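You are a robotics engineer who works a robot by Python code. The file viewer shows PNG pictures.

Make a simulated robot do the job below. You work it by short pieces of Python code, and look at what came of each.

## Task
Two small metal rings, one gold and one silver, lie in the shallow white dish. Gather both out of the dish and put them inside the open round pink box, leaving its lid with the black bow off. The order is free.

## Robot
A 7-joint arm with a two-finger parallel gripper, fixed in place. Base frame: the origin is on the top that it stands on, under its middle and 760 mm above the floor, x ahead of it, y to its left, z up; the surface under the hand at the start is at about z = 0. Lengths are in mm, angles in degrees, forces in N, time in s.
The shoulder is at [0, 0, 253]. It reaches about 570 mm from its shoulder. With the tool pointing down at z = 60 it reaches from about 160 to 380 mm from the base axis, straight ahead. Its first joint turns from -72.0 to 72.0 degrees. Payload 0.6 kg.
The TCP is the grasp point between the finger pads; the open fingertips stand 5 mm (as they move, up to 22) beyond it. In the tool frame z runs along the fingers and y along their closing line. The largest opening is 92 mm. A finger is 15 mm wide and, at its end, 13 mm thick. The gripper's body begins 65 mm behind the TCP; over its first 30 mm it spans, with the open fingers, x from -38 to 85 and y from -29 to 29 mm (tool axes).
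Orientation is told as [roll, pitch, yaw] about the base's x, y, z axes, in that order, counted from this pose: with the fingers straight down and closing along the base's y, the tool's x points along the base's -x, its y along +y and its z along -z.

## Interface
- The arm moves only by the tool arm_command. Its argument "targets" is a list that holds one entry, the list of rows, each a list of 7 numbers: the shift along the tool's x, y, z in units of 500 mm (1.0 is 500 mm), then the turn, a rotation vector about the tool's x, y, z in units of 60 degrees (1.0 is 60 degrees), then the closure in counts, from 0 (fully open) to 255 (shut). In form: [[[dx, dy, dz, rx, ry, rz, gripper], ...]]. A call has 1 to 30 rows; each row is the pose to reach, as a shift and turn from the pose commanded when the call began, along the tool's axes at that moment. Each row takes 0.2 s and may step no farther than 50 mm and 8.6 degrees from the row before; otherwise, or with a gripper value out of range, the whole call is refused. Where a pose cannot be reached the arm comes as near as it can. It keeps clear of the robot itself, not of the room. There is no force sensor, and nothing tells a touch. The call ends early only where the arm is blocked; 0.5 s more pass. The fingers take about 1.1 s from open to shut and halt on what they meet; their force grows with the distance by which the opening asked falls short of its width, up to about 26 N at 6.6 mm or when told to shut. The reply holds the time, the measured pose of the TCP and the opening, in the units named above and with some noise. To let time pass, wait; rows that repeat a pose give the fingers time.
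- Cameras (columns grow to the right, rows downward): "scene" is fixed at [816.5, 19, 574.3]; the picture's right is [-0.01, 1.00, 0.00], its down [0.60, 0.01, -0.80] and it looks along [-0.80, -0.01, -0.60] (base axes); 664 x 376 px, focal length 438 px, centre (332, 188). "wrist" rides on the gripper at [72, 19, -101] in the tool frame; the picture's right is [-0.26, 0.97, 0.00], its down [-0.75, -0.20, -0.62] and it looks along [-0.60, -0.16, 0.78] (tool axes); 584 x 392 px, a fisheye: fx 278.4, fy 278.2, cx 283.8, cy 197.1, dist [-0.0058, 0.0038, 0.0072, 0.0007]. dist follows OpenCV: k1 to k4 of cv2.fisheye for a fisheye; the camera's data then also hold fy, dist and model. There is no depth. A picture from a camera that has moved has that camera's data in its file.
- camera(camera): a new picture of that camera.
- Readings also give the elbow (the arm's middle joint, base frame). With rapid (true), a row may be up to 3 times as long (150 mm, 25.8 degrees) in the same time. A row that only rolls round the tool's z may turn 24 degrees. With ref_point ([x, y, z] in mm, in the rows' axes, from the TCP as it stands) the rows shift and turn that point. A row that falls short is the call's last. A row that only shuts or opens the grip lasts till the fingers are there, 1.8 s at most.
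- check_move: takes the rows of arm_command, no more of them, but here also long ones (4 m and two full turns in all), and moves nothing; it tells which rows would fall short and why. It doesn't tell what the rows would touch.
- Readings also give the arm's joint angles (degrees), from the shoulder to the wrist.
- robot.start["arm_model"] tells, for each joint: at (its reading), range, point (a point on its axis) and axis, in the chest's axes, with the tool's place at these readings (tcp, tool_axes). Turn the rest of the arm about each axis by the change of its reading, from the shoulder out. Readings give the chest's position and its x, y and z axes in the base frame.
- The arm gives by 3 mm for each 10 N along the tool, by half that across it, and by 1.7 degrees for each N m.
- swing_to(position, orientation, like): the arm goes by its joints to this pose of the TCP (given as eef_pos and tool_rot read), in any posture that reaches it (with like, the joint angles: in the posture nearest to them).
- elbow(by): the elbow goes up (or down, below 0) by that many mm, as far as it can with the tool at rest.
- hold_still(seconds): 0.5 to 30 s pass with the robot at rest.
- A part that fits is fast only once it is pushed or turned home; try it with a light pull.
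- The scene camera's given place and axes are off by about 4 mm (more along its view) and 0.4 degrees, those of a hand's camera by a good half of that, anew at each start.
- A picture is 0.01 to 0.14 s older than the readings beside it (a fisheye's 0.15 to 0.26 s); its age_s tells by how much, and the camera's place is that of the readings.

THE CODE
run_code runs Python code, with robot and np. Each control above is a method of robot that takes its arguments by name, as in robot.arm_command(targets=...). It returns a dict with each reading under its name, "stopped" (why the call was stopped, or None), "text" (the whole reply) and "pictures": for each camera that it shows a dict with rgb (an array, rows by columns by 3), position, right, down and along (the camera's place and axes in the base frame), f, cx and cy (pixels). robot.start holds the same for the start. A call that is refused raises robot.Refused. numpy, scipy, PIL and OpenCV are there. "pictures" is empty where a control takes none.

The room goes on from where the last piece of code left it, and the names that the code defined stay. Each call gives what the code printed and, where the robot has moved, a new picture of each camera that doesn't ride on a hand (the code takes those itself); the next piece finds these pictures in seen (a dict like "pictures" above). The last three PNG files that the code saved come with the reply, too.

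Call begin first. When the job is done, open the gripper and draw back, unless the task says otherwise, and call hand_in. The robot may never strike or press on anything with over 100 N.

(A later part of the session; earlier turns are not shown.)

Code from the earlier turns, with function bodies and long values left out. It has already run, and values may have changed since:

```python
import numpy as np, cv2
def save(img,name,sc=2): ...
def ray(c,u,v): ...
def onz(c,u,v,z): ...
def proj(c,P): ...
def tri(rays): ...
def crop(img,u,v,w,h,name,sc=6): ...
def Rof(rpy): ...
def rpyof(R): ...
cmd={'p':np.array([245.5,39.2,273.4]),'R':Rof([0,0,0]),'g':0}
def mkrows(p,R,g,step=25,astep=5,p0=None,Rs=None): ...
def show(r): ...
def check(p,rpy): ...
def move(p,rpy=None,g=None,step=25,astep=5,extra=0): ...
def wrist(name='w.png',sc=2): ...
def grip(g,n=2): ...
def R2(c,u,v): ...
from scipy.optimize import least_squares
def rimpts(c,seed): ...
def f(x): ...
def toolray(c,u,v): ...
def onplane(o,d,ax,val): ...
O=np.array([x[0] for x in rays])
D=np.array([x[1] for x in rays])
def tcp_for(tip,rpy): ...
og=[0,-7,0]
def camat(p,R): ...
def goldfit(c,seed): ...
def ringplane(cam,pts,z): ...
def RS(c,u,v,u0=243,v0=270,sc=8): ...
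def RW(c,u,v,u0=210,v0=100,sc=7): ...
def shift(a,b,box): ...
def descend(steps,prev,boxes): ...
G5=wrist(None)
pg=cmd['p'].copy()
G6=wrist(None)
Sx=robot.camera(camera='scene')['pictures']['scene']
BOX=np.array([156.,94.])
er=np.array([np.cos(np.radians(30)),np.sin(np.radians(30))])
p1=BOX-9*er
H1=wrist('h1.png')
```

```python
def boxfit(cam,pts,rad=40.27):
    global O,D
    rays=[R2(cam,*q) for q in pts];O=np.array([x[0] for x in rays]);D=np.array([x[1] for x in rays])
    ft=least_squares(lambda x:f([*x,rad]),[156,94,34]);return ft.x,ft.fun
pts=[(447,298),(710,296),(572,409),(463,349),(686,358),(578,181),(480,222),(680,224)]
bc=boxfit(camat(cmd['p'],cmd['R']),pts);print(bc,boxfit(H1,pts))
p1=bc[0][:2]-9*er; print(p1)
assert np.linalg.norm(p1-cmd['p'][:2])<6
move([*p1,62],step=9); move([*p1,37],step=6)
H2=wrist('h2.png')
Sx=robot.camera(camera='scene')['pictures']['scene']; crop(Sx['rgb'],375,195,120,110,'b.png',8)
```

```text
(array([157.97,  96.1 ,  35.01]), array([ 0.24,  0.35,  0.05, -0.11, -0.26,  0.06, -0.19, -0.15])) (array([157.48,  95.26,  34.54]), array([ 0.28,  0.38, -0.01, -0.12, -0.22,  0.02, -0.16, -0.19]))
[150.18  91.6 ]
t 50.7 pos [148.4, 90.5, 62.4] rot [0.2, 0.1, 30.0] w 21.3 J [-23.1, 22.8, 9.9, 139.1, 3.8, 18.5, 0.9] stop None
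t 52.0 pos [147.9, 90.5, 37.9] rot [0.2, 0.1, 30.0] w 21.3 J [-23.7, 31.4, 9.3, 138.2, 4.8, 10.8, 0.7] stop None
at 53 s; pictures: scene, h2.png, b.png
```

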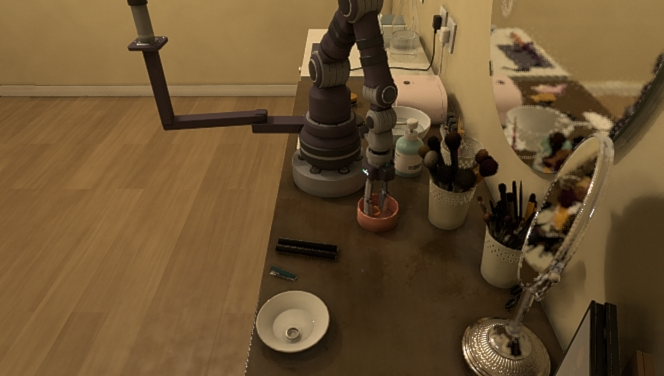

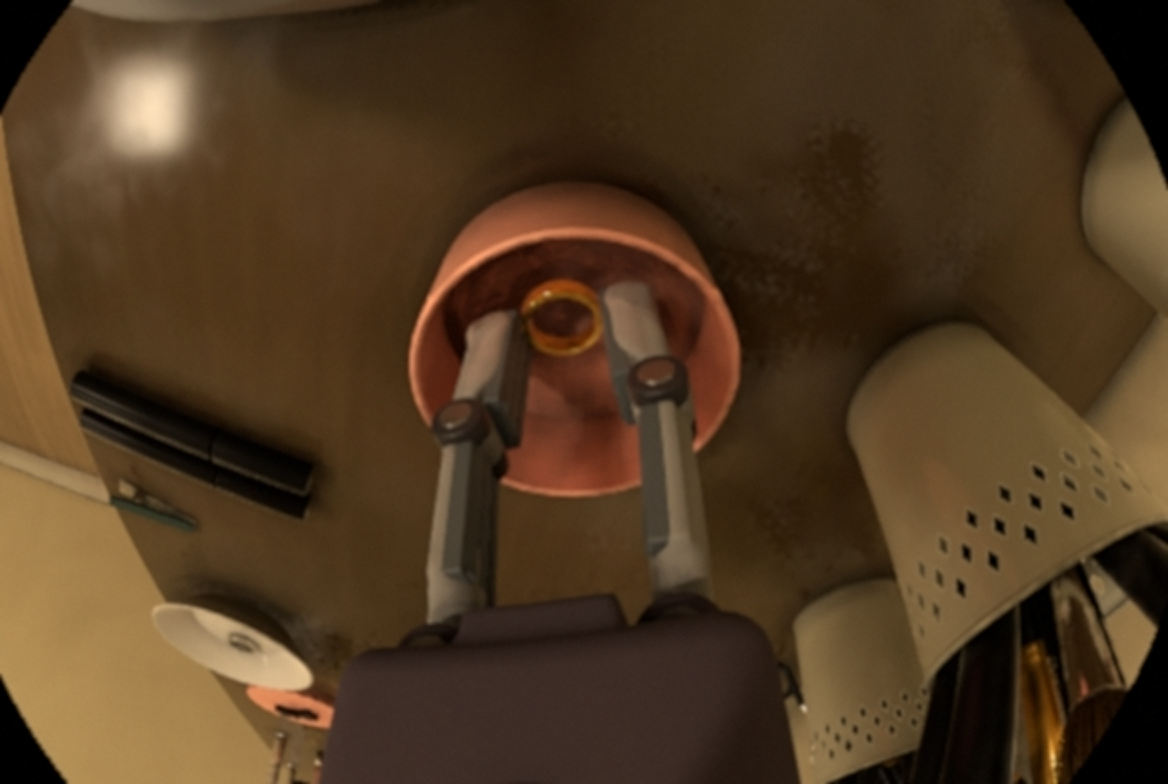

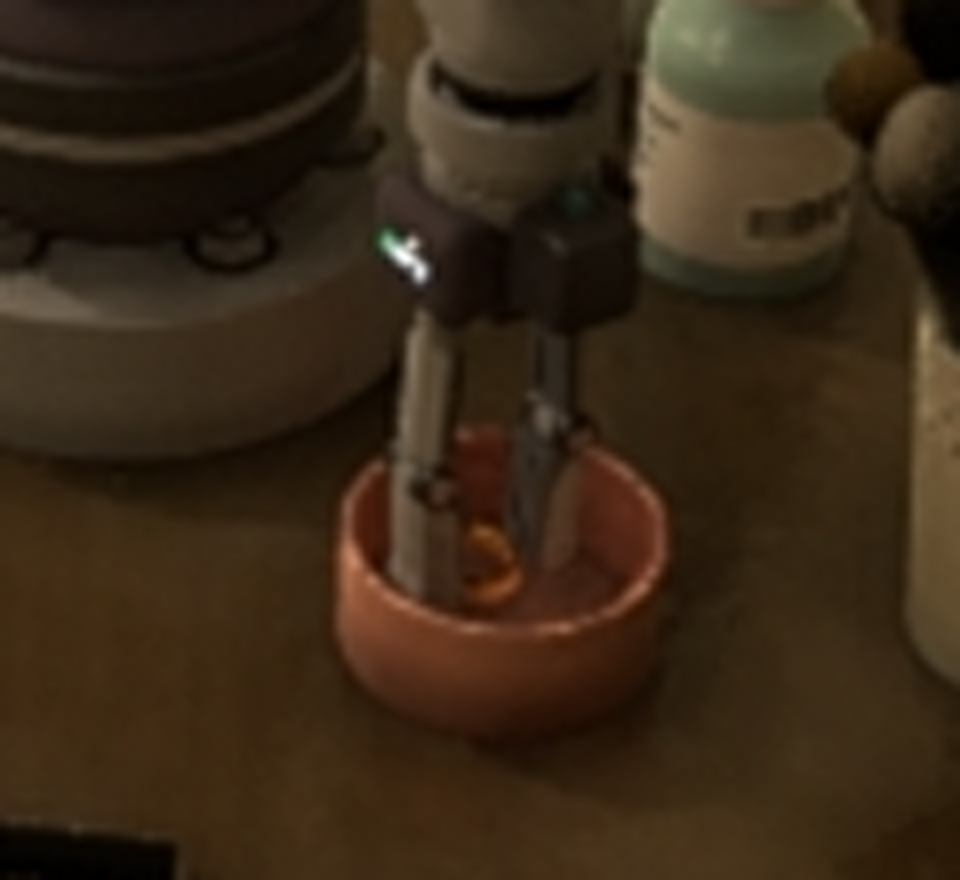

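```python
bb=[(240,85,340,125),(30,180,165,265),(440,200,560,300)]
H3=descend([5,2.5,1.5,1],H2,bb)
crop(H3['rgb'],285,180,190,170,'a.png',6)
```

```text
t 53.3 pos [149.8, 90.4, 33.0] rot [0.2, 0.1, 30.0] w 21.3 J [-23.7, 33.4, 9.2, 137.6, 4.9, 9.4, 0.5] stop None
  cmd z 32.0 cam-derived [150.11  90.35  31.8 ] px/mm [array([0.16, 0.64], dtype=float32), array([-0.58,  0.83], dtype=float32), array([1.25, 1.62], dtype=float32)]
t 54.6 pos [149.3, 92.1, 28.5] rot [0.2, 0.1, 30.0] w 21.3 J [-23.8, 34.4, 9.1, 137.4, 5.0, 8.5, 0.5] stop None
  cmd z 29.5 cam-derived [150.71  90.15  28.2 ] px/mm [array([-0.02,  1.16], dtype=float32), array([-0.61,  1.07], dtype=float32), array([1.11, 2.02], dtype=float32)]
t 55.6 pos [152.2, 90.9, 28.5] rot [0.2, 0.1, 30.0] w 21.3 J [-23.7, 34.9, 9.0, 137.1, 5.0, 8.5, 0.3] stop None
  cmd z 28.0 cam-derived [150.31  89.35  27.  ] px/mm [array([ 0.42, -1.02], dtype=float32), array([-0.53,  0.02], dtype=float32), array([1.56, 0.21], dtype=float32)]
t 56.5 pos [152.2, 90.8, 28.1] rot [0.2, 0.1, 30.0] w 21.3 J [-23.7, 35.0, 9.0, 137.1, 5.0, 8.3, 0.3] stop None
  cmd z 27.0 cam-derived [150.21  89.35  26.5 ] px/mm [array([-0.03,  0.54], dtype=float32), array([-0.23,  0.44], dtype=float32), array([0.31, 0.79], dtype=float32)]
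at 57 s; pictures: scene, a.png
```

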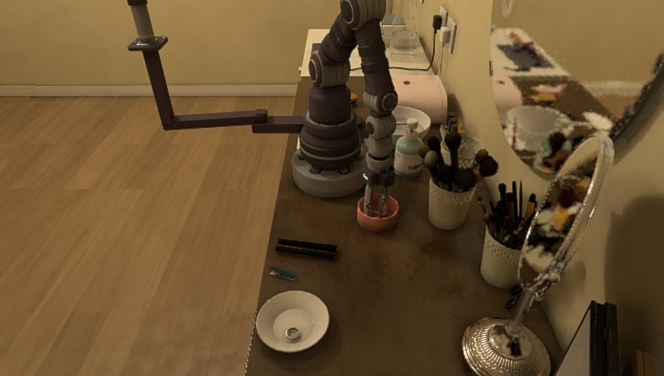

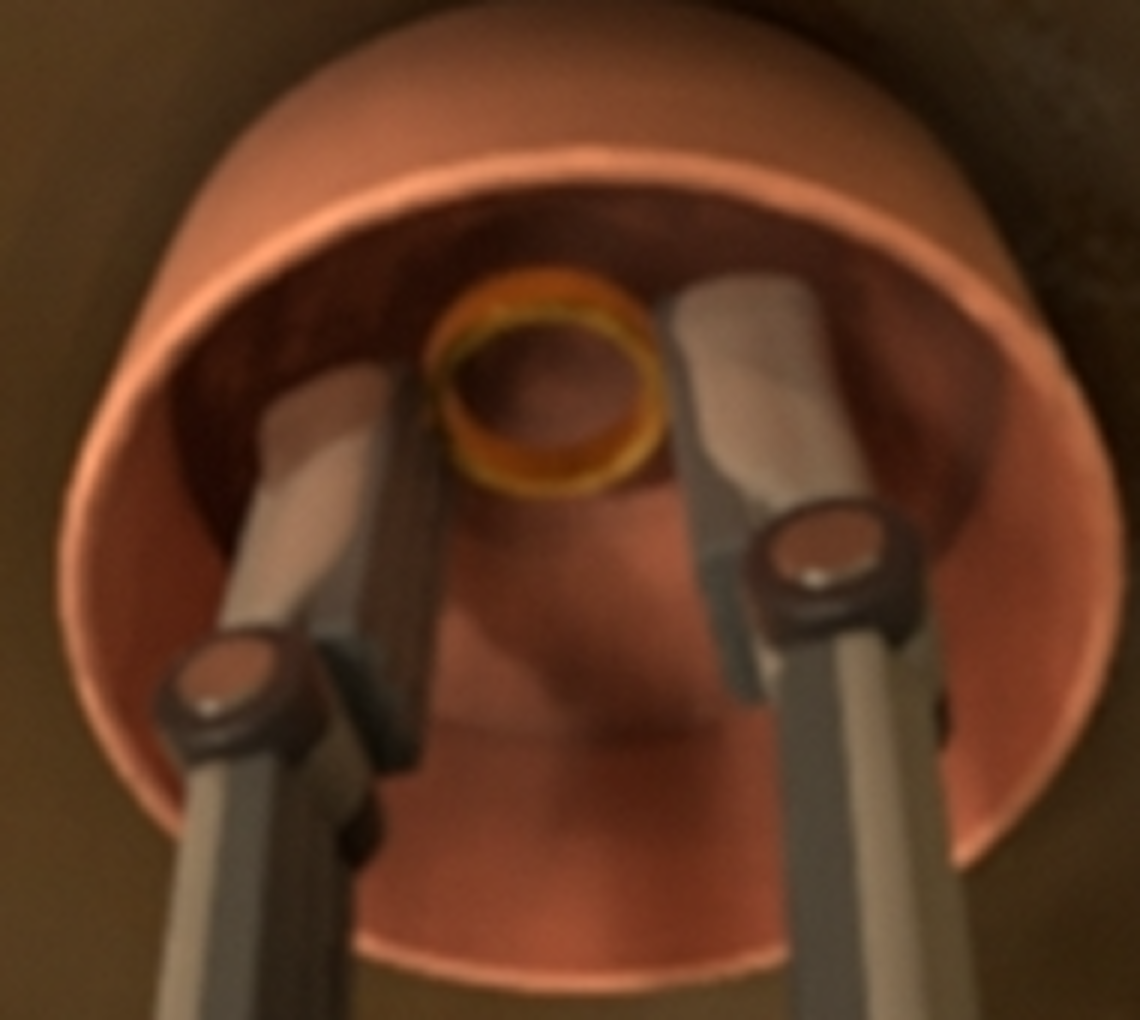

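```python
grip(183,3)
H4=wrist(None); crop(H4['rgb'],285,180,190,170,'a.png',5)
move([*p1,45],step=5); move([*p1,95],step=12)
H5=wrist('h5.png')
```

```text
t 58.0 pos [150.3, 90.6, 26.7] rot [0.2, 0.1, 30.0] w 24.9 J [-23.7, 35.1, 9.0, 137.1, 5.0, 8.3, 0.3] stop None
t 59.7 pos [150.6, 90.5, 44.1] rot [0.2, 0.1, 30.0] w 24.9 J [-23.3, 29.4, 9.4, 138.2, 4.5, 12.7, 0.4] stop None
t 61.3 pos [148.4, 91.9, 94.1] rot [0.2, 0.1, 30.0] w 24.9 J [-22.2, 12.6, 10.3, 138.1, 2.4, 29.6, 1.0] stop None
at 62 s; pictures: scene, a.png, h5.png
```

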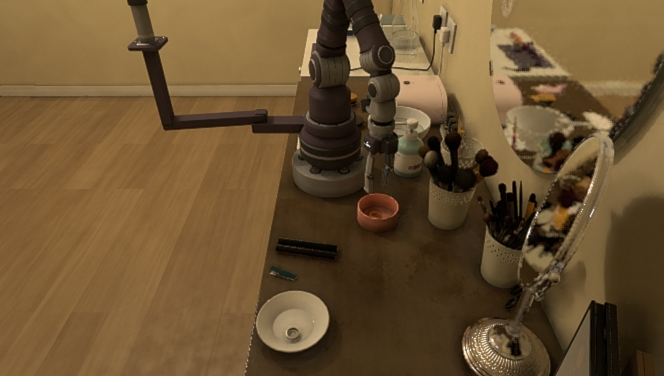

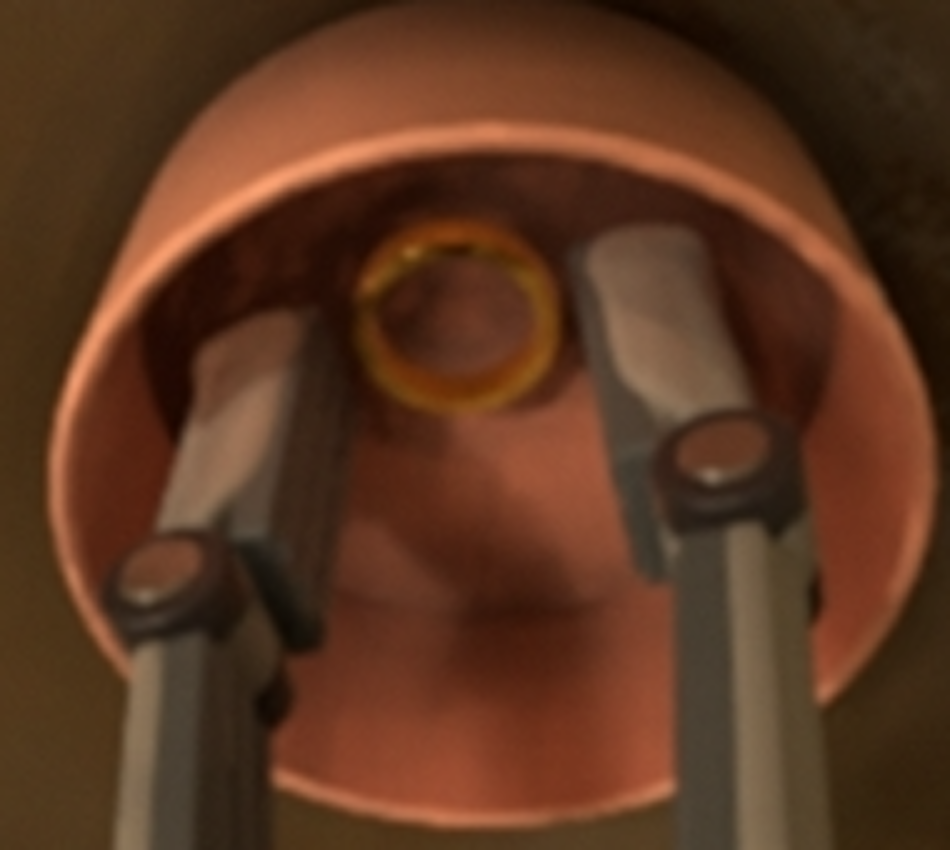

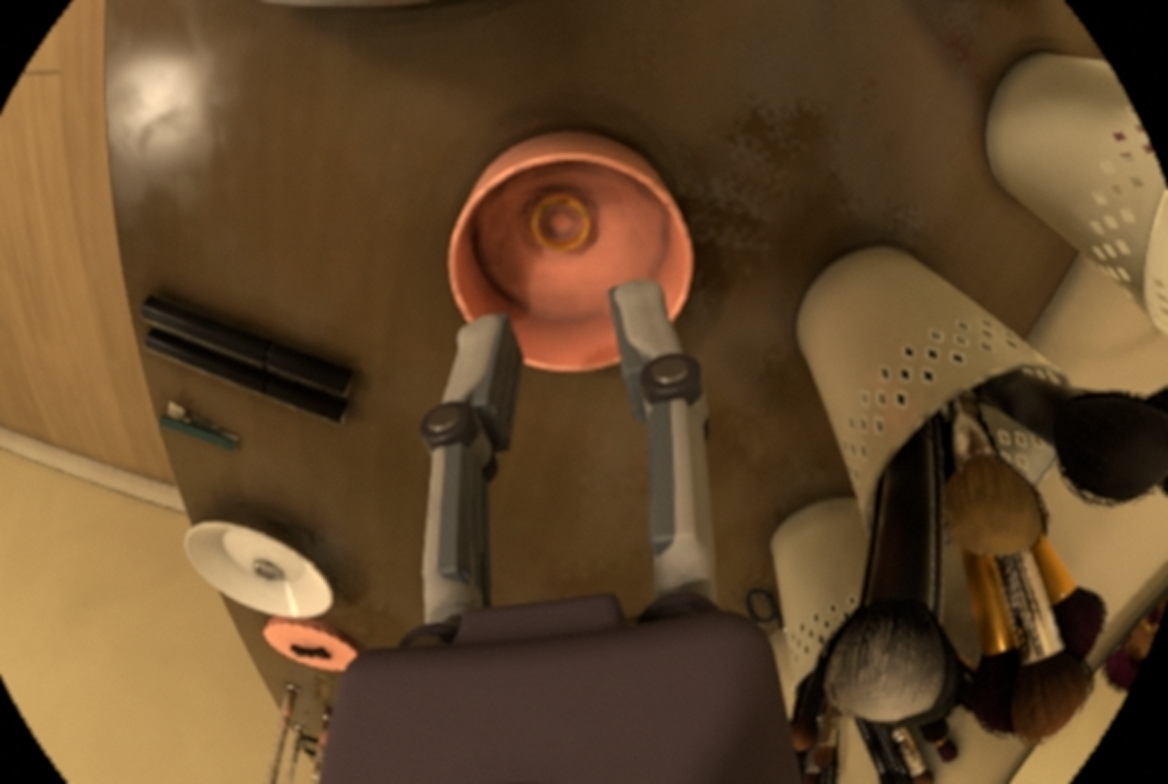

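```python
move([260,30,110],[0,-4,12],g=178)
move([385,-48,85],[0,-12,0])
TIP=np.array([3.0,0,16.])
for pt in (-13,-14,-15,-16):
    for z in (12,35): check(tcp_for([425,-50.6,z],[0,pt,0]),[0,pt,0])
```

```text
t 63.6 pos [259.7, 29.1, 109.9] rot [0.2, -3.9, 11.9] w 27.0 J [-6.8, 25.1, -1.0, 111.0, -1.2, 40.0, -5.2] stop None
t 65.4 pos [384.8, -49.3, 84.1] rot [0.1, -11.7, 0.1] w 27.0 J [7.8, 58.0, -2.3, 60.2, -6.0, 50.1, -3.9] stop None
[424.32 -50.6   28.26] [0, -13, 0] -> would fall short: row 2 (row 2: the arm is stretched; short by 10.0 mm and 0.0 degrees; no clear posture reaches the last pose from here; it does with the tool turned by [0.0, -15.0, 0.0] degrees about the base axes)
[424.32 -50.6   51.26] [0, -13, 0] -> would fall short: row 2 (row 2: the arm is stretched; short by 6.0 mm and 0.0 degrees; no clear posture reaches the last pose from here; it does with the tool turned by [0.0, -15.0, 0.0] degrees about the base axes)
[424.04 -50.6   28.25] [0, -14, 0] -> would fall short: row 2 (row 2: the arm is stretched; short by 6.0 mm and 0.0 degrees; no clear posture reaches the last pose from here; it does with the tool turned by [0.0, -15.0, 0.0] degrees about the base axes)
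[424.04 -50.6   51.25] [0, -14, 0] -> every row is in reach
[423.76 -50.6   28.23] [0, -15, 0] -> every row is in reach
[423.76 -50.6   51.23] [0, -15, 0] -> every row is in reach
[423.47 -50.6   28.21] [0, -16, 0] -> every row is in reach
[423.47 -50.6   51.21] [0, -16, 0] -> every row is in reach
at 65 s; pictures: scene
```

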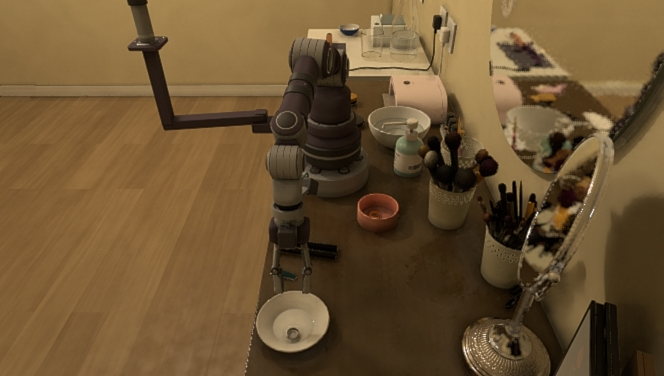

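```python
os_=[0,-17,0]
grip(176)
move(tcp_for([425,-50.6,45],os_),os_,step=12)
V0=wrist(None)
print(onplane(*R2(V0,*(proj(V0,[425,-50.6,11])[0]*2)),2,11))
move(tcp_for([425,-50.6,25],os_),os_,step=5)
V1=wrist('v1.png')
crop(V1['rgb'],285,160,150,120,'a.png',7)
Sx=robot.camera(camera='scene')['pictures']['scene']; crop(Sx['rgb'],293,315,100,90,'b.png',8)
print(cmd['p'])
```

```text
t 66.3 pos [384.8, -49.3, 84.0] rot [0.1, -11.8, 0.1] w 28.8 J [7.8, 58.0, -2.3, 60.2, -6.0, 50.0, -3.9] stop None
t 67.7 pos [422.9, -51.0, 61.2] rot [0.2, -16.9, 0.1] w 28.8 J [8.3, 73.0, -0.8, 38.8, -5.4, 51.4, -3.9] stop None
[424.77 -50.69  11.  ]
t 69.4 pos [422.4, -50.3, 42.8] rot [0.1, -16.9, 0.1] w 28.8 J [8.1, 76.7, -0.8, 37.2, -5.1, 49.2, -4.0] stop None
[423.19 -50.6   41.18]
at 70 s; pictures: scene, v1.png, a.png, b.png
```

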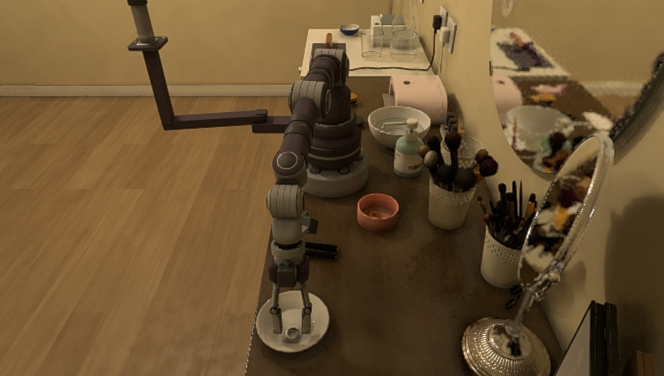

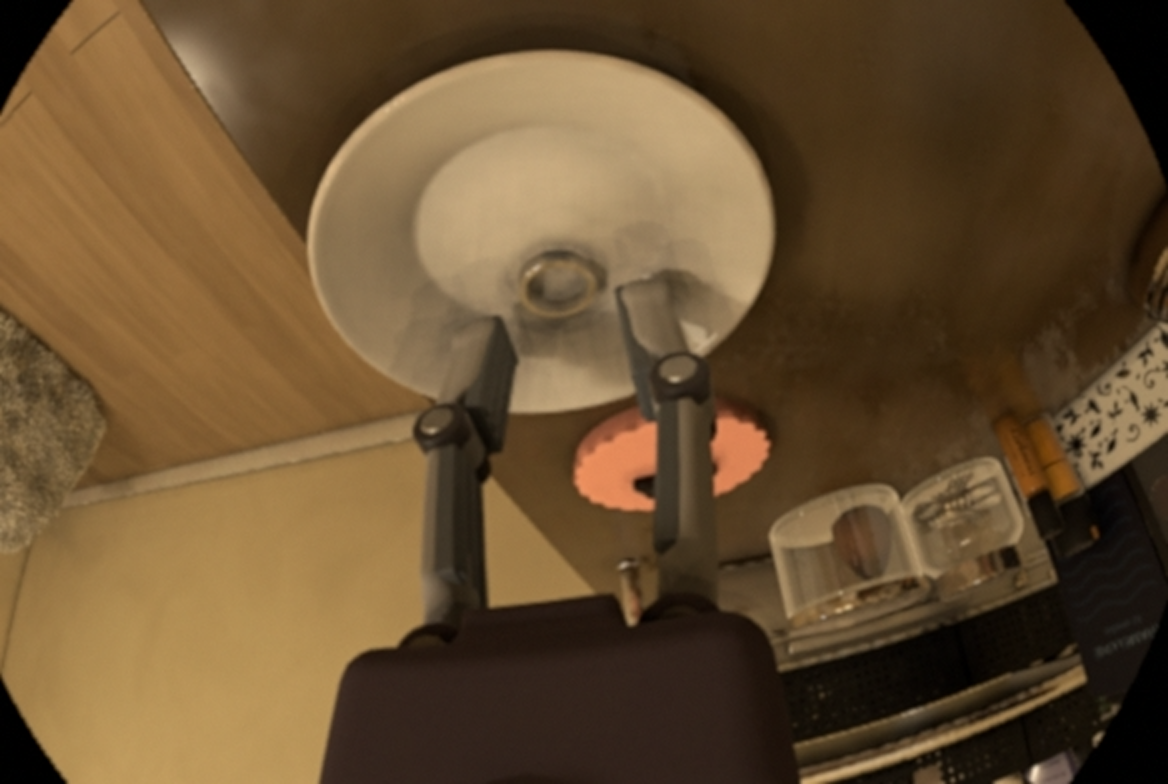

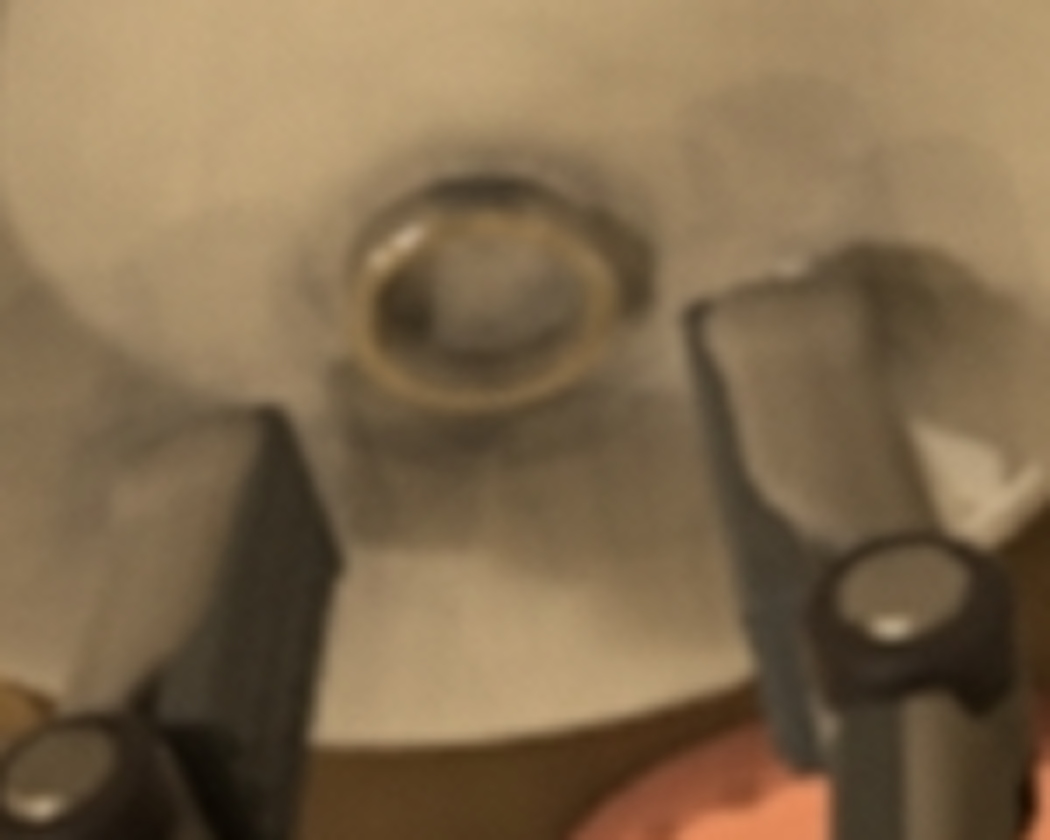

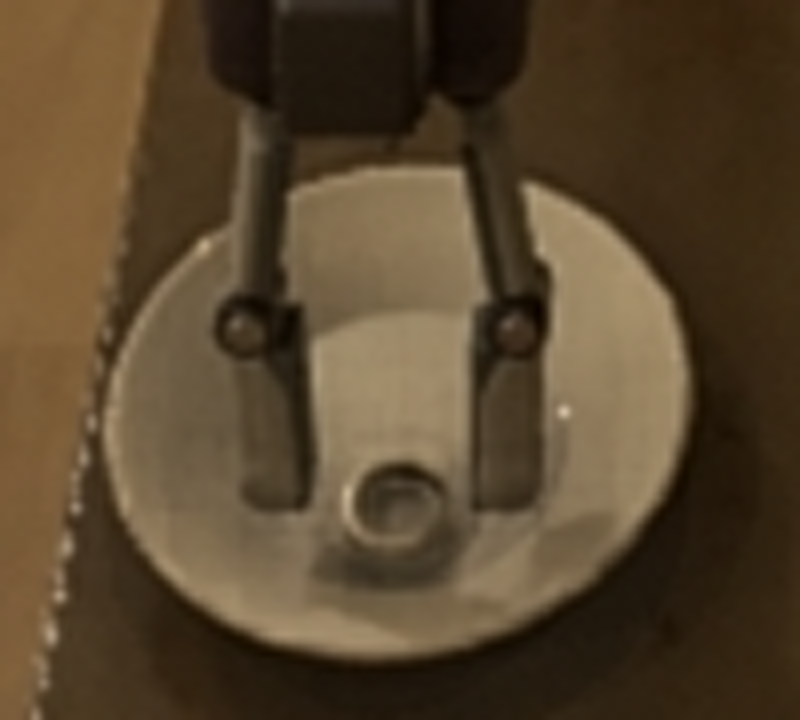

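```python
cam=camat(cmd['p'],cmd['R'])
Pr=onplane(*RW(cam,485,295),2,11.5); print('ring',Pr)
pf=cmd['p'].copy(); pf[2]=31
print('pred px',(proj(camat(pf,cmd['R']),Pr)[0]-[210,100]+.5)*7, 'gold was at (510,408)')
Ps=tri([RS(Sx,396,508),RW(V1,485,295)]);Q=tri([RS(Sx,308,510),RW(V1,343,568)]);print(Ps,Q,Q[0]-Ps[0])
bs=[(190,20,360,70),(240,190,320,215),(380,235,520,330)]
V2=descend([4,2.5,1.5,1],V1,bs)
crop(V2['rgb'],285,160,150,120,'a.png',7)
Sx=robot.camera(camera='scene')['pictures']['scene']; crop(Sx['rgb'],293,315,100,90,'b.png',8)
```

```text
ring [426.4  -51.15  11.5 ]
pred px [494.76 391.97] gold was at (510,408)
(array([425.73, -47.99,  12.61]), [2.19, 2.19]) (array([436.01, -62.54,  27.04]), [2.59, 2.59]) [ 10.28 -14.56  14.43]
t 70.4 pos [423.0, -50.4, 38.2] rot [0.1, -16.9, 0.1] w 28.8 J [8.2, 77.6, -0.8, 36.7, -5.1, 48.8, -4.1] stop None
  cmd z 37.2 cam-derived [424.92 -50.8   37.6 ] px/mm [array([0.1 , 0.89], dtype=float32), array([-0.04,  1.38], dtype=float32), array([0.21, 0.65], dtype=float32)]
t 71.6 pos [423.7, -49.0, 35.9] rot [0.1, -16.9, 0.1] w 28.8 J [8.2, 78.8, -0.7, 34.9, -5.0, 49.5, -4.1] stop None
  cmd z 34.7 cam-derived [425.32 -50.5   36.7 ] px/mm [array([-0.17, -0.26], dtype=float32), array([-0.06,  0.82], dtype=float32), array([0.23, 0.47], dtype=float32)]
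t 72.6 pos [422.3, -49.2, 34.0] rot [0.1, -17.0, 0.1] w 28.8 J [8.2, 78.6, -0.8, 36.0, -5.0, 48.5, -4.1] stop None
  cmd z 33.2 cam-derived [423.62 -51.    32.4 ] px/mm [array([0.81, 3.04], dtype=float32), array([-0.04,  2.37], dtype=float32), array([0.19, 1.  ], dtype=float32)]
t 73.6 pos [424.0, -49.1, 33.4] rot [0.0, -16.8, 0.1] w 28.8 J [8.2, 78.8, -0.8, 35.9, -5.0, 48.5, -4.1] stop None
  cmd z 32.2 cam-derived [422.32 -50.2   32.1 ] px/mm [array([0.14, 1.14], dtype=float32), array([-0.03,  1.34], dtype=float32), array([0.19, 0.73], dtype=float32)]
at 74 s; pictures: scene, a.png, b.png
```

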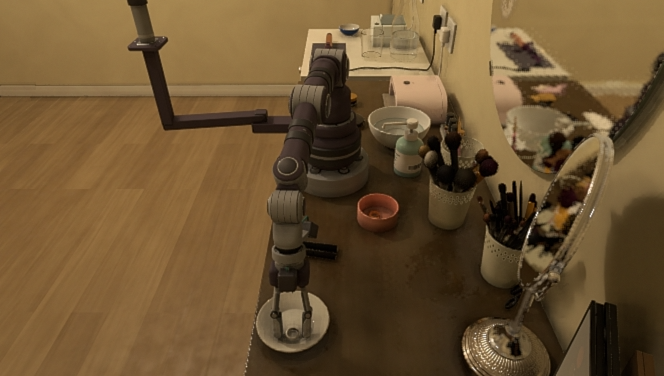

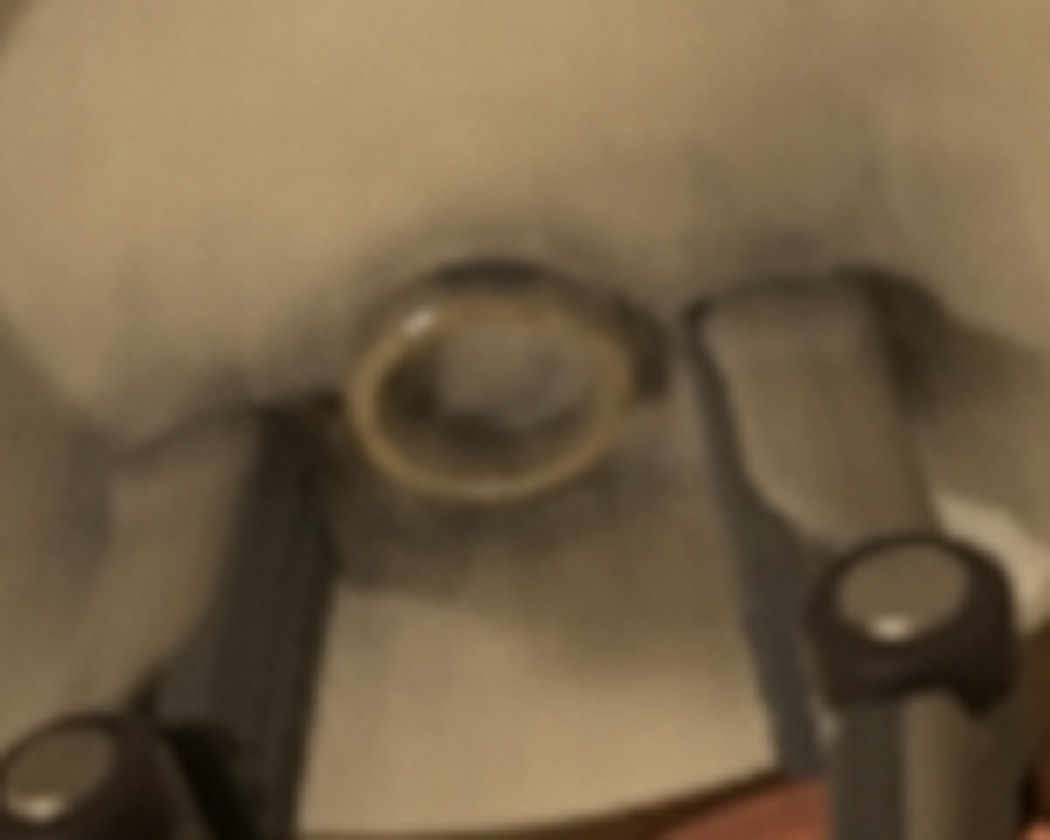

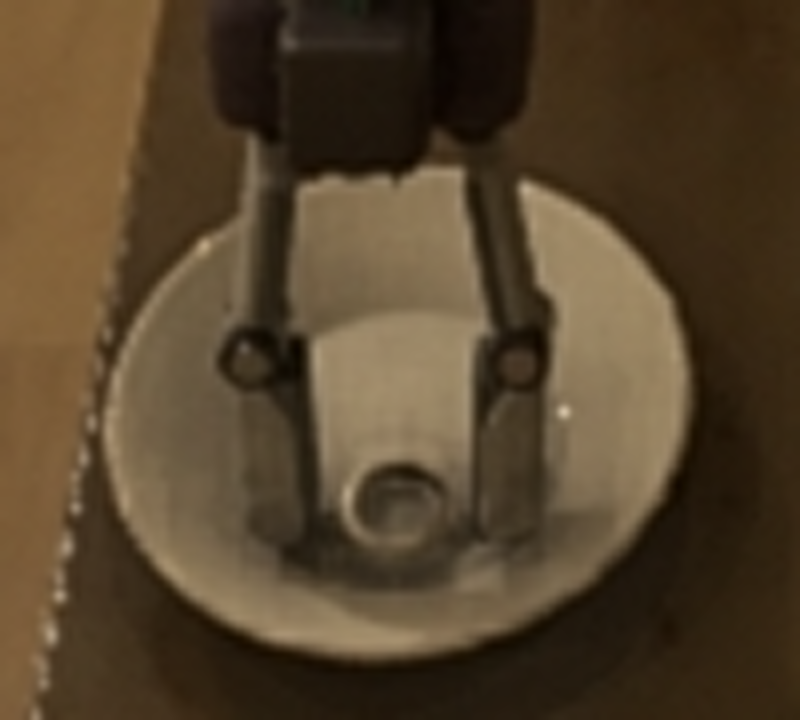

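```python
move(cmd['p']+[-1.0,0,0]); V2=wrist(None)
V3=descend([1,1],V2,bs)
crop(V3['rgb'],285,160,150,120,'a.png',7)
Sx=robot.camera(camera='scene')['pictures']['scene']; crop(Sx['rgb'],293,315,100,90,'b.png',8)
```

```text
t 74.5 pos [423.0, -49.9, 30.6] rot [0.0, -16.8, 0.1] w 28.8 J [8.2, 79.0, -0.8, 35.7, -5.0, 48.4, -4.1] stop None
t 75.6 pos [422.2, -50.2, 30.9] rot [0.0, -16.8, 0.1] w 28.8 J [8.3, 78.9, -0.8, 36.4, -5.1, 47.9, -4.2] stop None
  cmd z 31.2 cam-derived [423.02 -50.4   29.9 ] px/mm [array([2.34, 2.2 ], dtype=float32), array([-0.04,  1.82], dtype=float32), array([0.49, 0.69], dtype=float32)]
t 76.4 pos [422.3, -49.9, 30.9] rot [0.0, -16.8, 0.1] w 28.8 J [8.3, 78.9, -0.8, 36.3, -5.1, 47.9, -4.2] stop None
  cmd z 30.2 cam-derived [423.02 -50.4   29.9 ] px/mm [array([-0.07,  0.07], dtype=float32), array([-0.05, -0.15], dtype=float32), array([-0.03, -0.02], dtype=float32)]
at 77 s; pictures: scene, a.png, b.png
```

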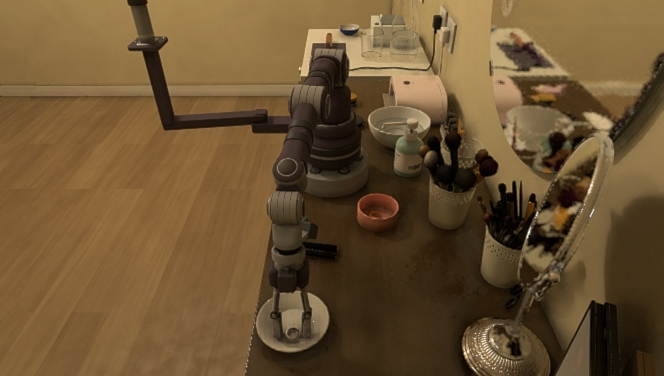

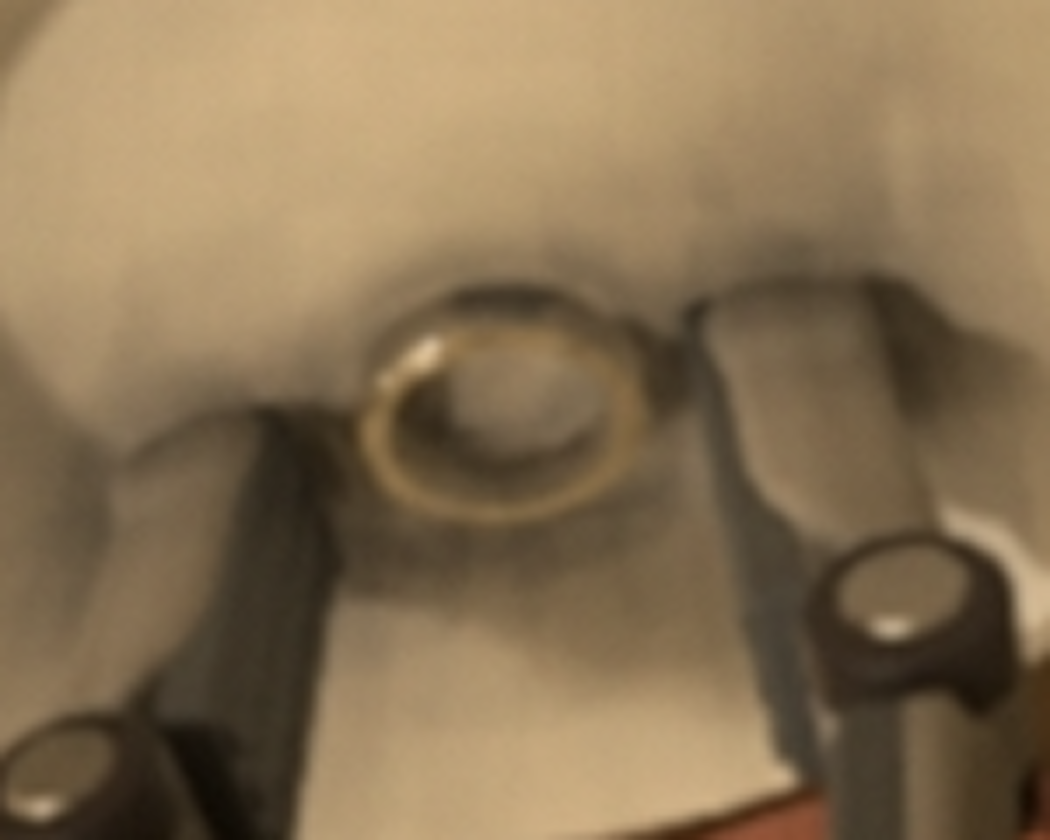

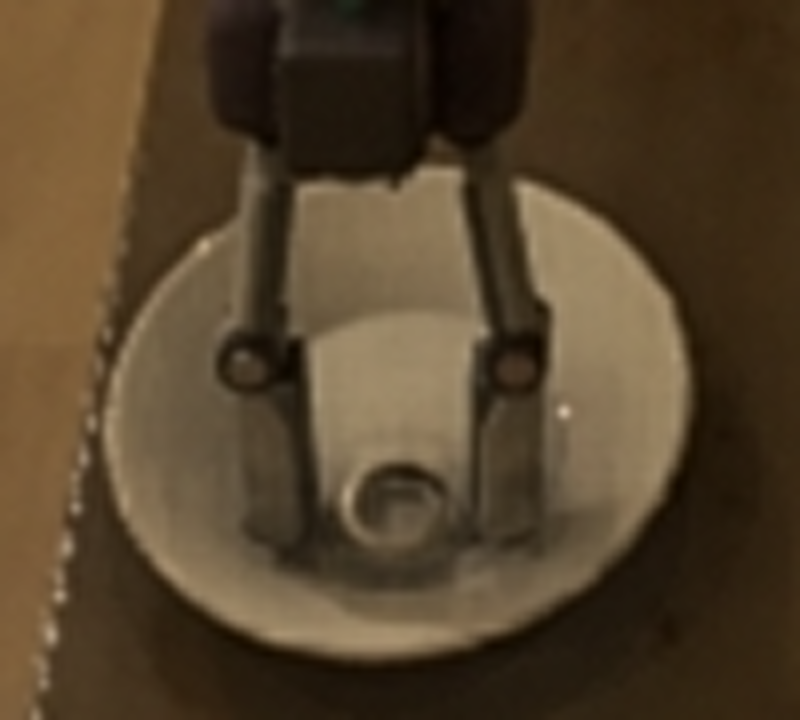

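```python
grip(210,3)
V4=wrist(None); crop(V4['rgb'],285,160,150,120,'c.png',6)
ps=cmd['p'].copy()
if 18.5<V4['w']<23:
    move(ps+[0,0,14],step=3)
    V5=wrist(None); print(V5['w'])
    crop(V5['rgb'],285,160,150,120,'a.png',6)
Sx=robot.camera(camera='scene')['pictures']['scene']; crop(Sx['rgb'],293,315,100,90,'b.png',8)
```

```text
t 78.1 pos [422.3, -50.2, 31.1] rot [-0.1, -16.8, 0.1] w 21.5 J [8.2, 78.9, -0.9, 36.2, -5.0, 48.0, -4.2] stop None
t 80.0 pos [423.1, -51.7, 44.2] rot [0.0, -16.8, 0.1] w 21.5 J [8.4, 76.6, -0.8, 36.8, -5.2, 49.7, -4.1] stop None
21.5
at 81 s; pictures: scene, c.png, a.png, b.png
```

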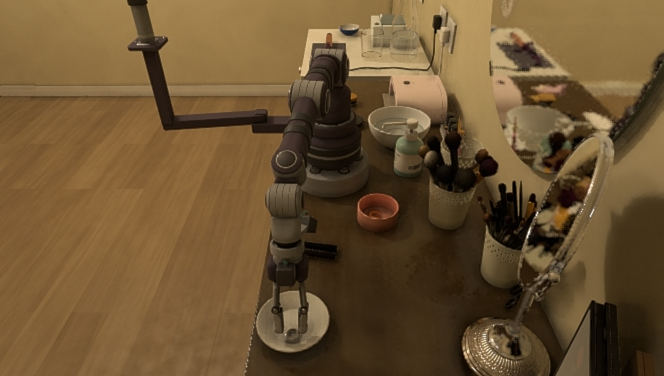

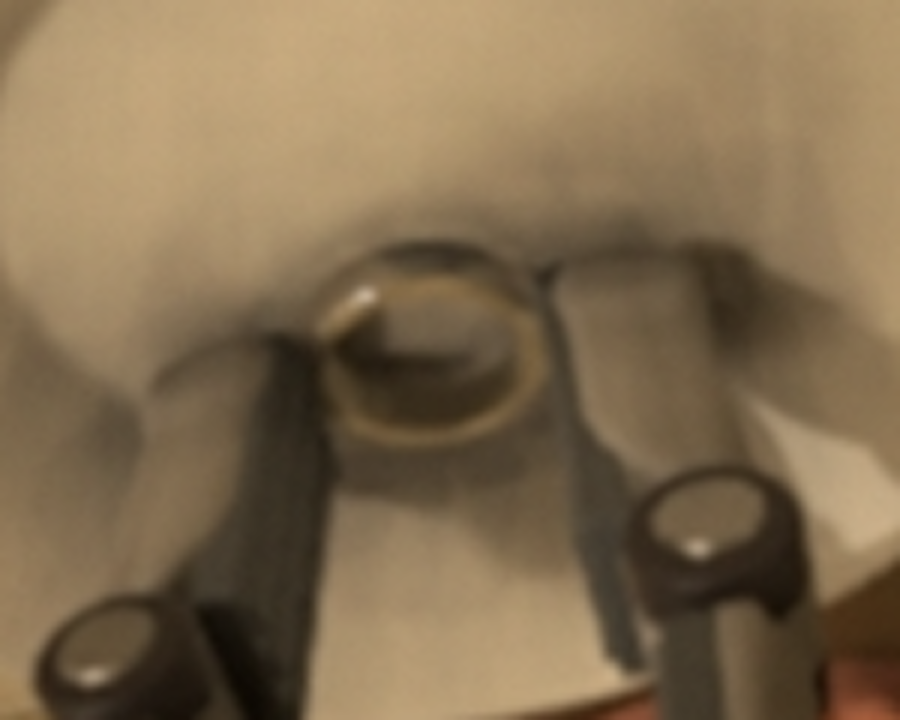

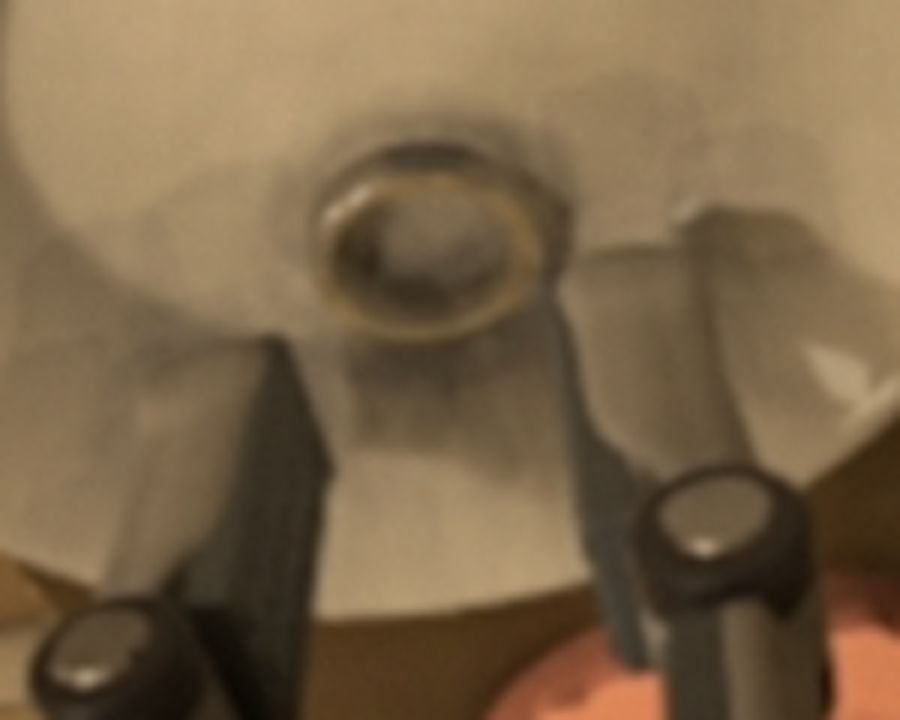

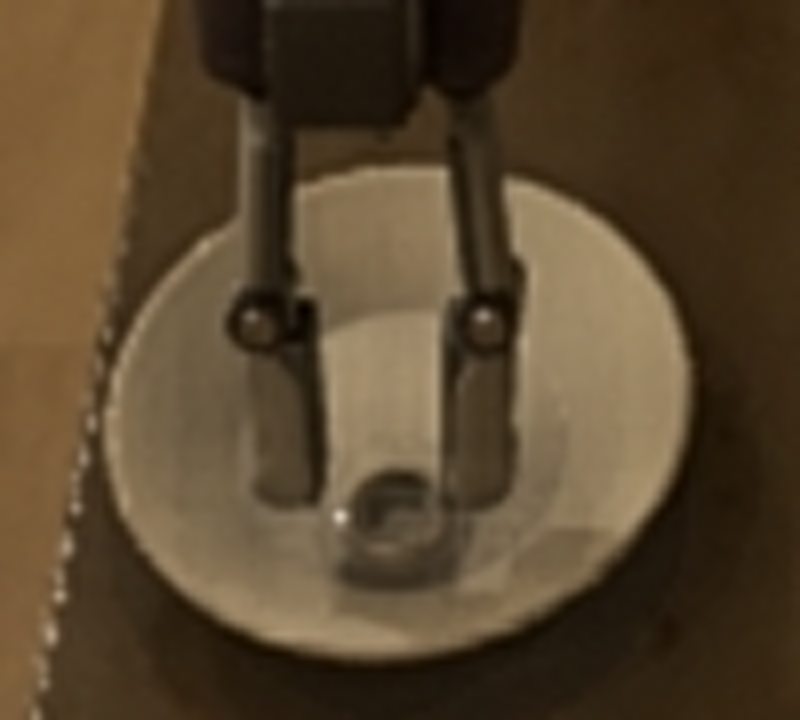

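```python
move(cmd['p']+[0,0,10],step=5)
A=wrist(None);print(A['w'])
grip(210,3); B=wrist(None);print(B['w'])
grip(176,3); C=wrist(None);print(C['w'])
grip(210,3); Dd=wrist(None);print(Dd['w'])
save(np.hstack([x['rgb'][100:220,215:355] for x in (A,B,C,Dd)]),'a.png',3)
grip(176,3)
```

```text
t 81.4 pos [422.2, -51.9, 53.9] rot [0.0, -16.8, 0.1] w 16.3 J [8.4, 74.1, -0.8, 38.7, -5.3, 50.4, -4.0] stop None
16.3
t 82.6 pos [422.2, -51.9, 54.1] rot [0.0, -16.8, 0.1] w 16.3 J [8.4, 74.1, -0.8, 38.7, -5.3, 50.4, -4.0] stop None
16.3
t 84.3 pos [422.2, -51.9, 54.1] rot [0.0, -16.8, 0.1] w 28.4 J [8.4, 74.1, -0.8, 38.7, -5.3, 50.4, -4.0] stop None
28.4
t 85.8 pos [422.2, -51.9, 54.1] rot [0.0, -16.8, 0.1] w 16.4 J [8.4, 74.1, -0.8, 38.7, -5.3, 50.4, -4.0] stop None
16.4
t 87.5 pos [422.3, -51.9, 54.1] rot [0.0, -16.8, 0.1] w 28.6 J [8.4, 74.1, -0.8, 38.7, -5.3, 50.4, -4.0] stop None
at 88 s; pictures: scene, a.png
```

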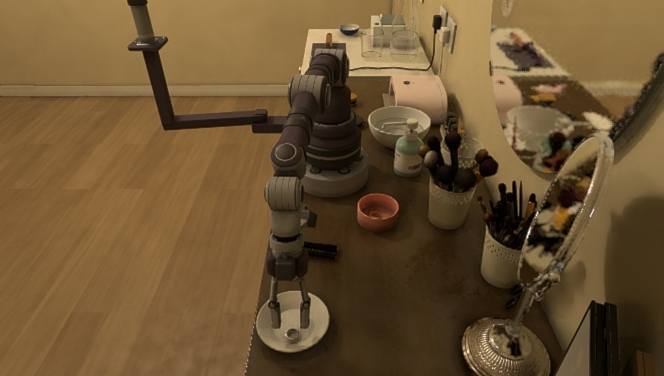

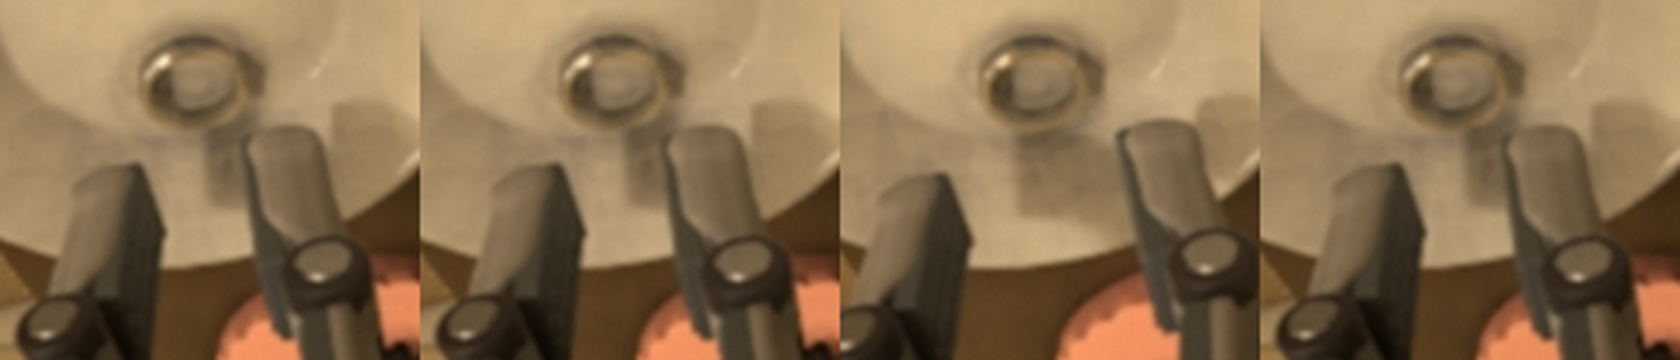

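```python
grip(183,3)
move([424,-50.8,40],[0,-17,0],step=5)
V1=wrist(None); print(V1['w'])
crop(V1['rgb'],285,160,150,120,'a.png',7)
Sx=robot.camera(camera='scene')['pictures']['scene']; crop(Sx['rgb'],293,315,100,90,'b.png',8)
for pt in (-15,-15.5,-16): check([425,-50.8,28],[0,pt,0])
```

```text
t 88.3 pos [422.2, -51.9, 54.1] rot [0.0, -16.8, 0.1] w 26.0 J [8.4, 74.1, -0.8, 38.7, -5.3, 50.4, -4.0] stop None
t 89.4 pos [423.6, -51.7, 41.1] rot [0.0, -16.8, 0.1] w 26.0 J [8.5, 79.1, -0.5, 33.0, -5.0, 51.1, -4.3] stop None
26.0
[425, -50.8, 28] [0, -15, 0] -> every row is in reach
[425, -50.8, 28] [0, -15.5, 0] -> every row is in reach
[425, -50.8, 28] [0, -16, 0] -> every row is in reach
at 90 s; pictures: scene, a.png, b.png
```

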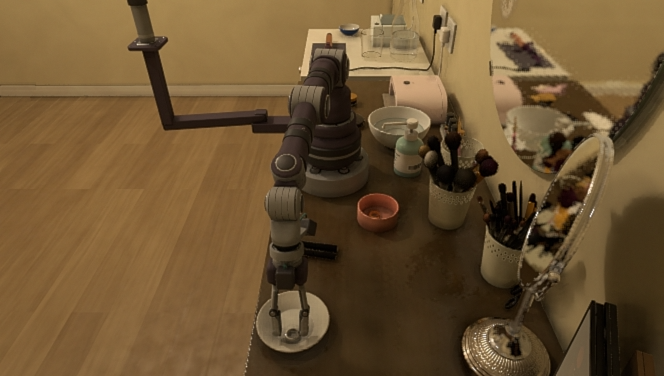

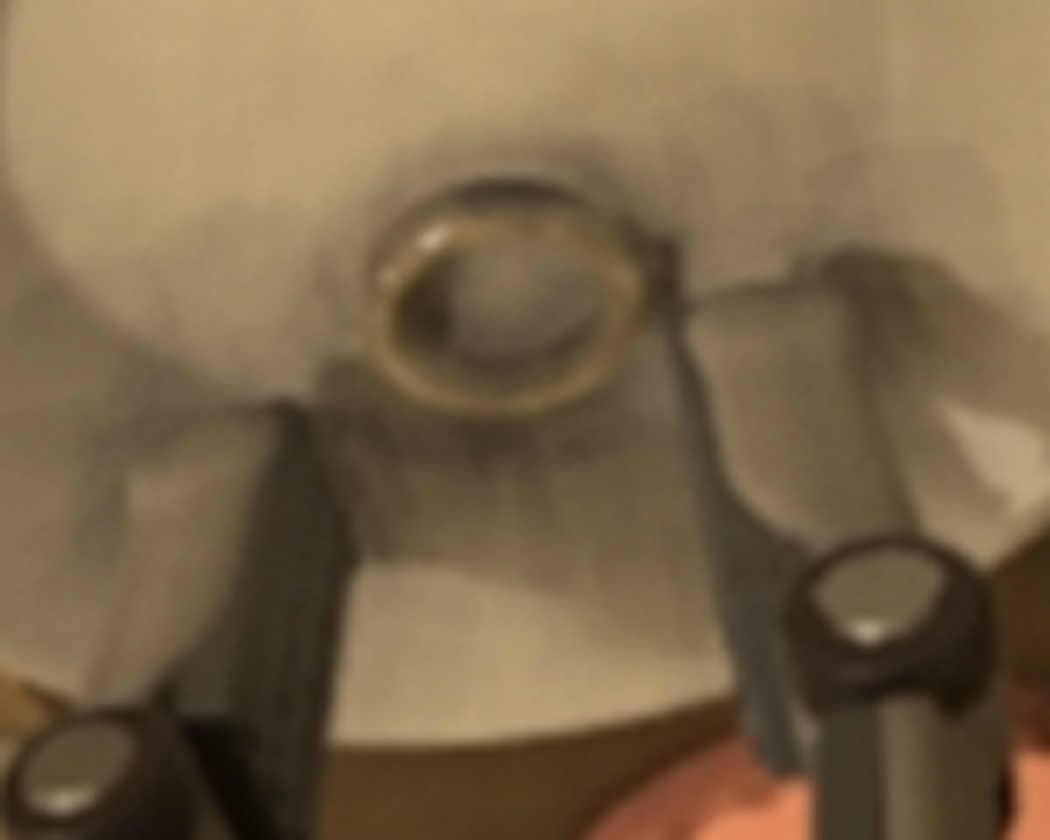

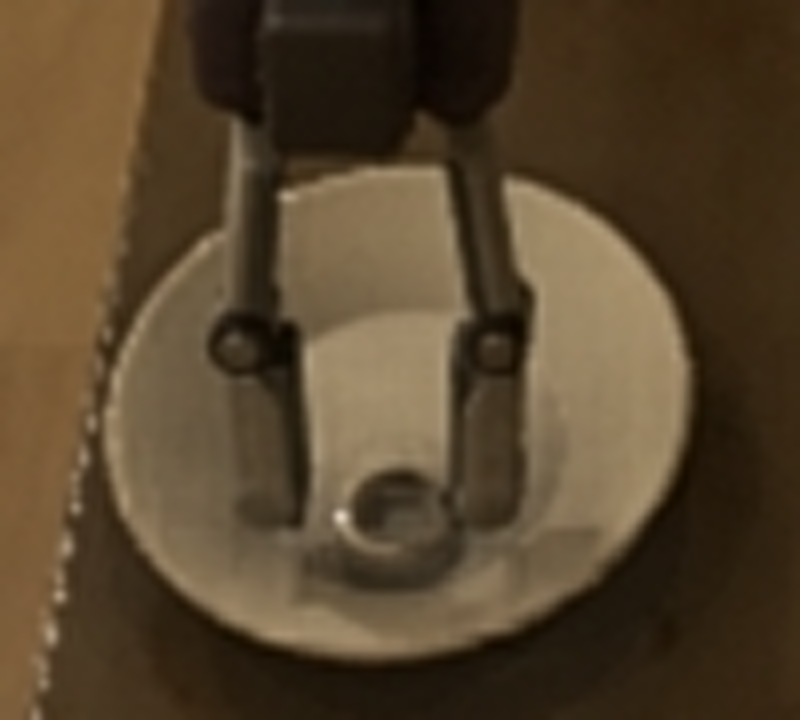

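```python
cam=camat(cmd['p'],cmd['R'])
Pr=onplane(*RW(cam,508,298),2,11.5); print('ring',Pr)
pf=cmd['p'].copy(); pf[2]=30
Pt=onplane(*RW(camat(pf,cmd['R']),498,400),2,11.5); d=Pr-Pt; print('corr',d)
move(cmd['p']+[d[0],d[1],-3]); V1=wrist(None)
crop(V1['rgb'],285,160,150,120,'c.png',7)
V2=descend([3,2],V1,bs)
crop(V2['rgb'],285,160,150,120,'a.png',7)
Sx=robot.camera(camera='scene')['pictures']['scene']; crop(Sx['rgb'],293,315,100,90,'b.png',8)
```

```text
ring [426.97 -49.57  11.5 ]
corr [-0.17  1.55  0.  ]
t 90.5 pos [422.4, -50.1, 36.1] rot [0.0, -16.8, 0.1] w 26.0 J [8.1, 78.6, -0.7, 35.0, -4.9, 49.5, -4.1] stop None
t 91.5 pos [424.8, -49.8, 33.5] rot [0.0, -16.8, 0.1] w 26.0 J [8.1, 79.3, -0.7, 34.5, -4.9, 49.3, -4.2] stop None
  cmd z 34.0 cam-derived [423.62 -50.5   32.9 ] px/mm [array([0.12, 0.97], dtype=float32), array([-0.04,  1.41], dtype=float32), array([0.23, 0.66], dtype=float32)]
t 92.5 pos [424.8, -49.7, 31.6] rot [0.0, -16.8, 0.1] w 26.0 J [8.1, 79.8, -0.7, 34.2, -4.8, 49.2, -4.2] stop None
  cmd z 32.0 cam-derived [425.32 -49.5   31.1 ] px/mm [array([0.24, 0.99], dtype=float32), array([0.06, 1.3 ], dtype=float32), array([0.22, 0.66], dtype=float32)]
at 93 s; pictures: scene, c.png, a.png, b.png
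```

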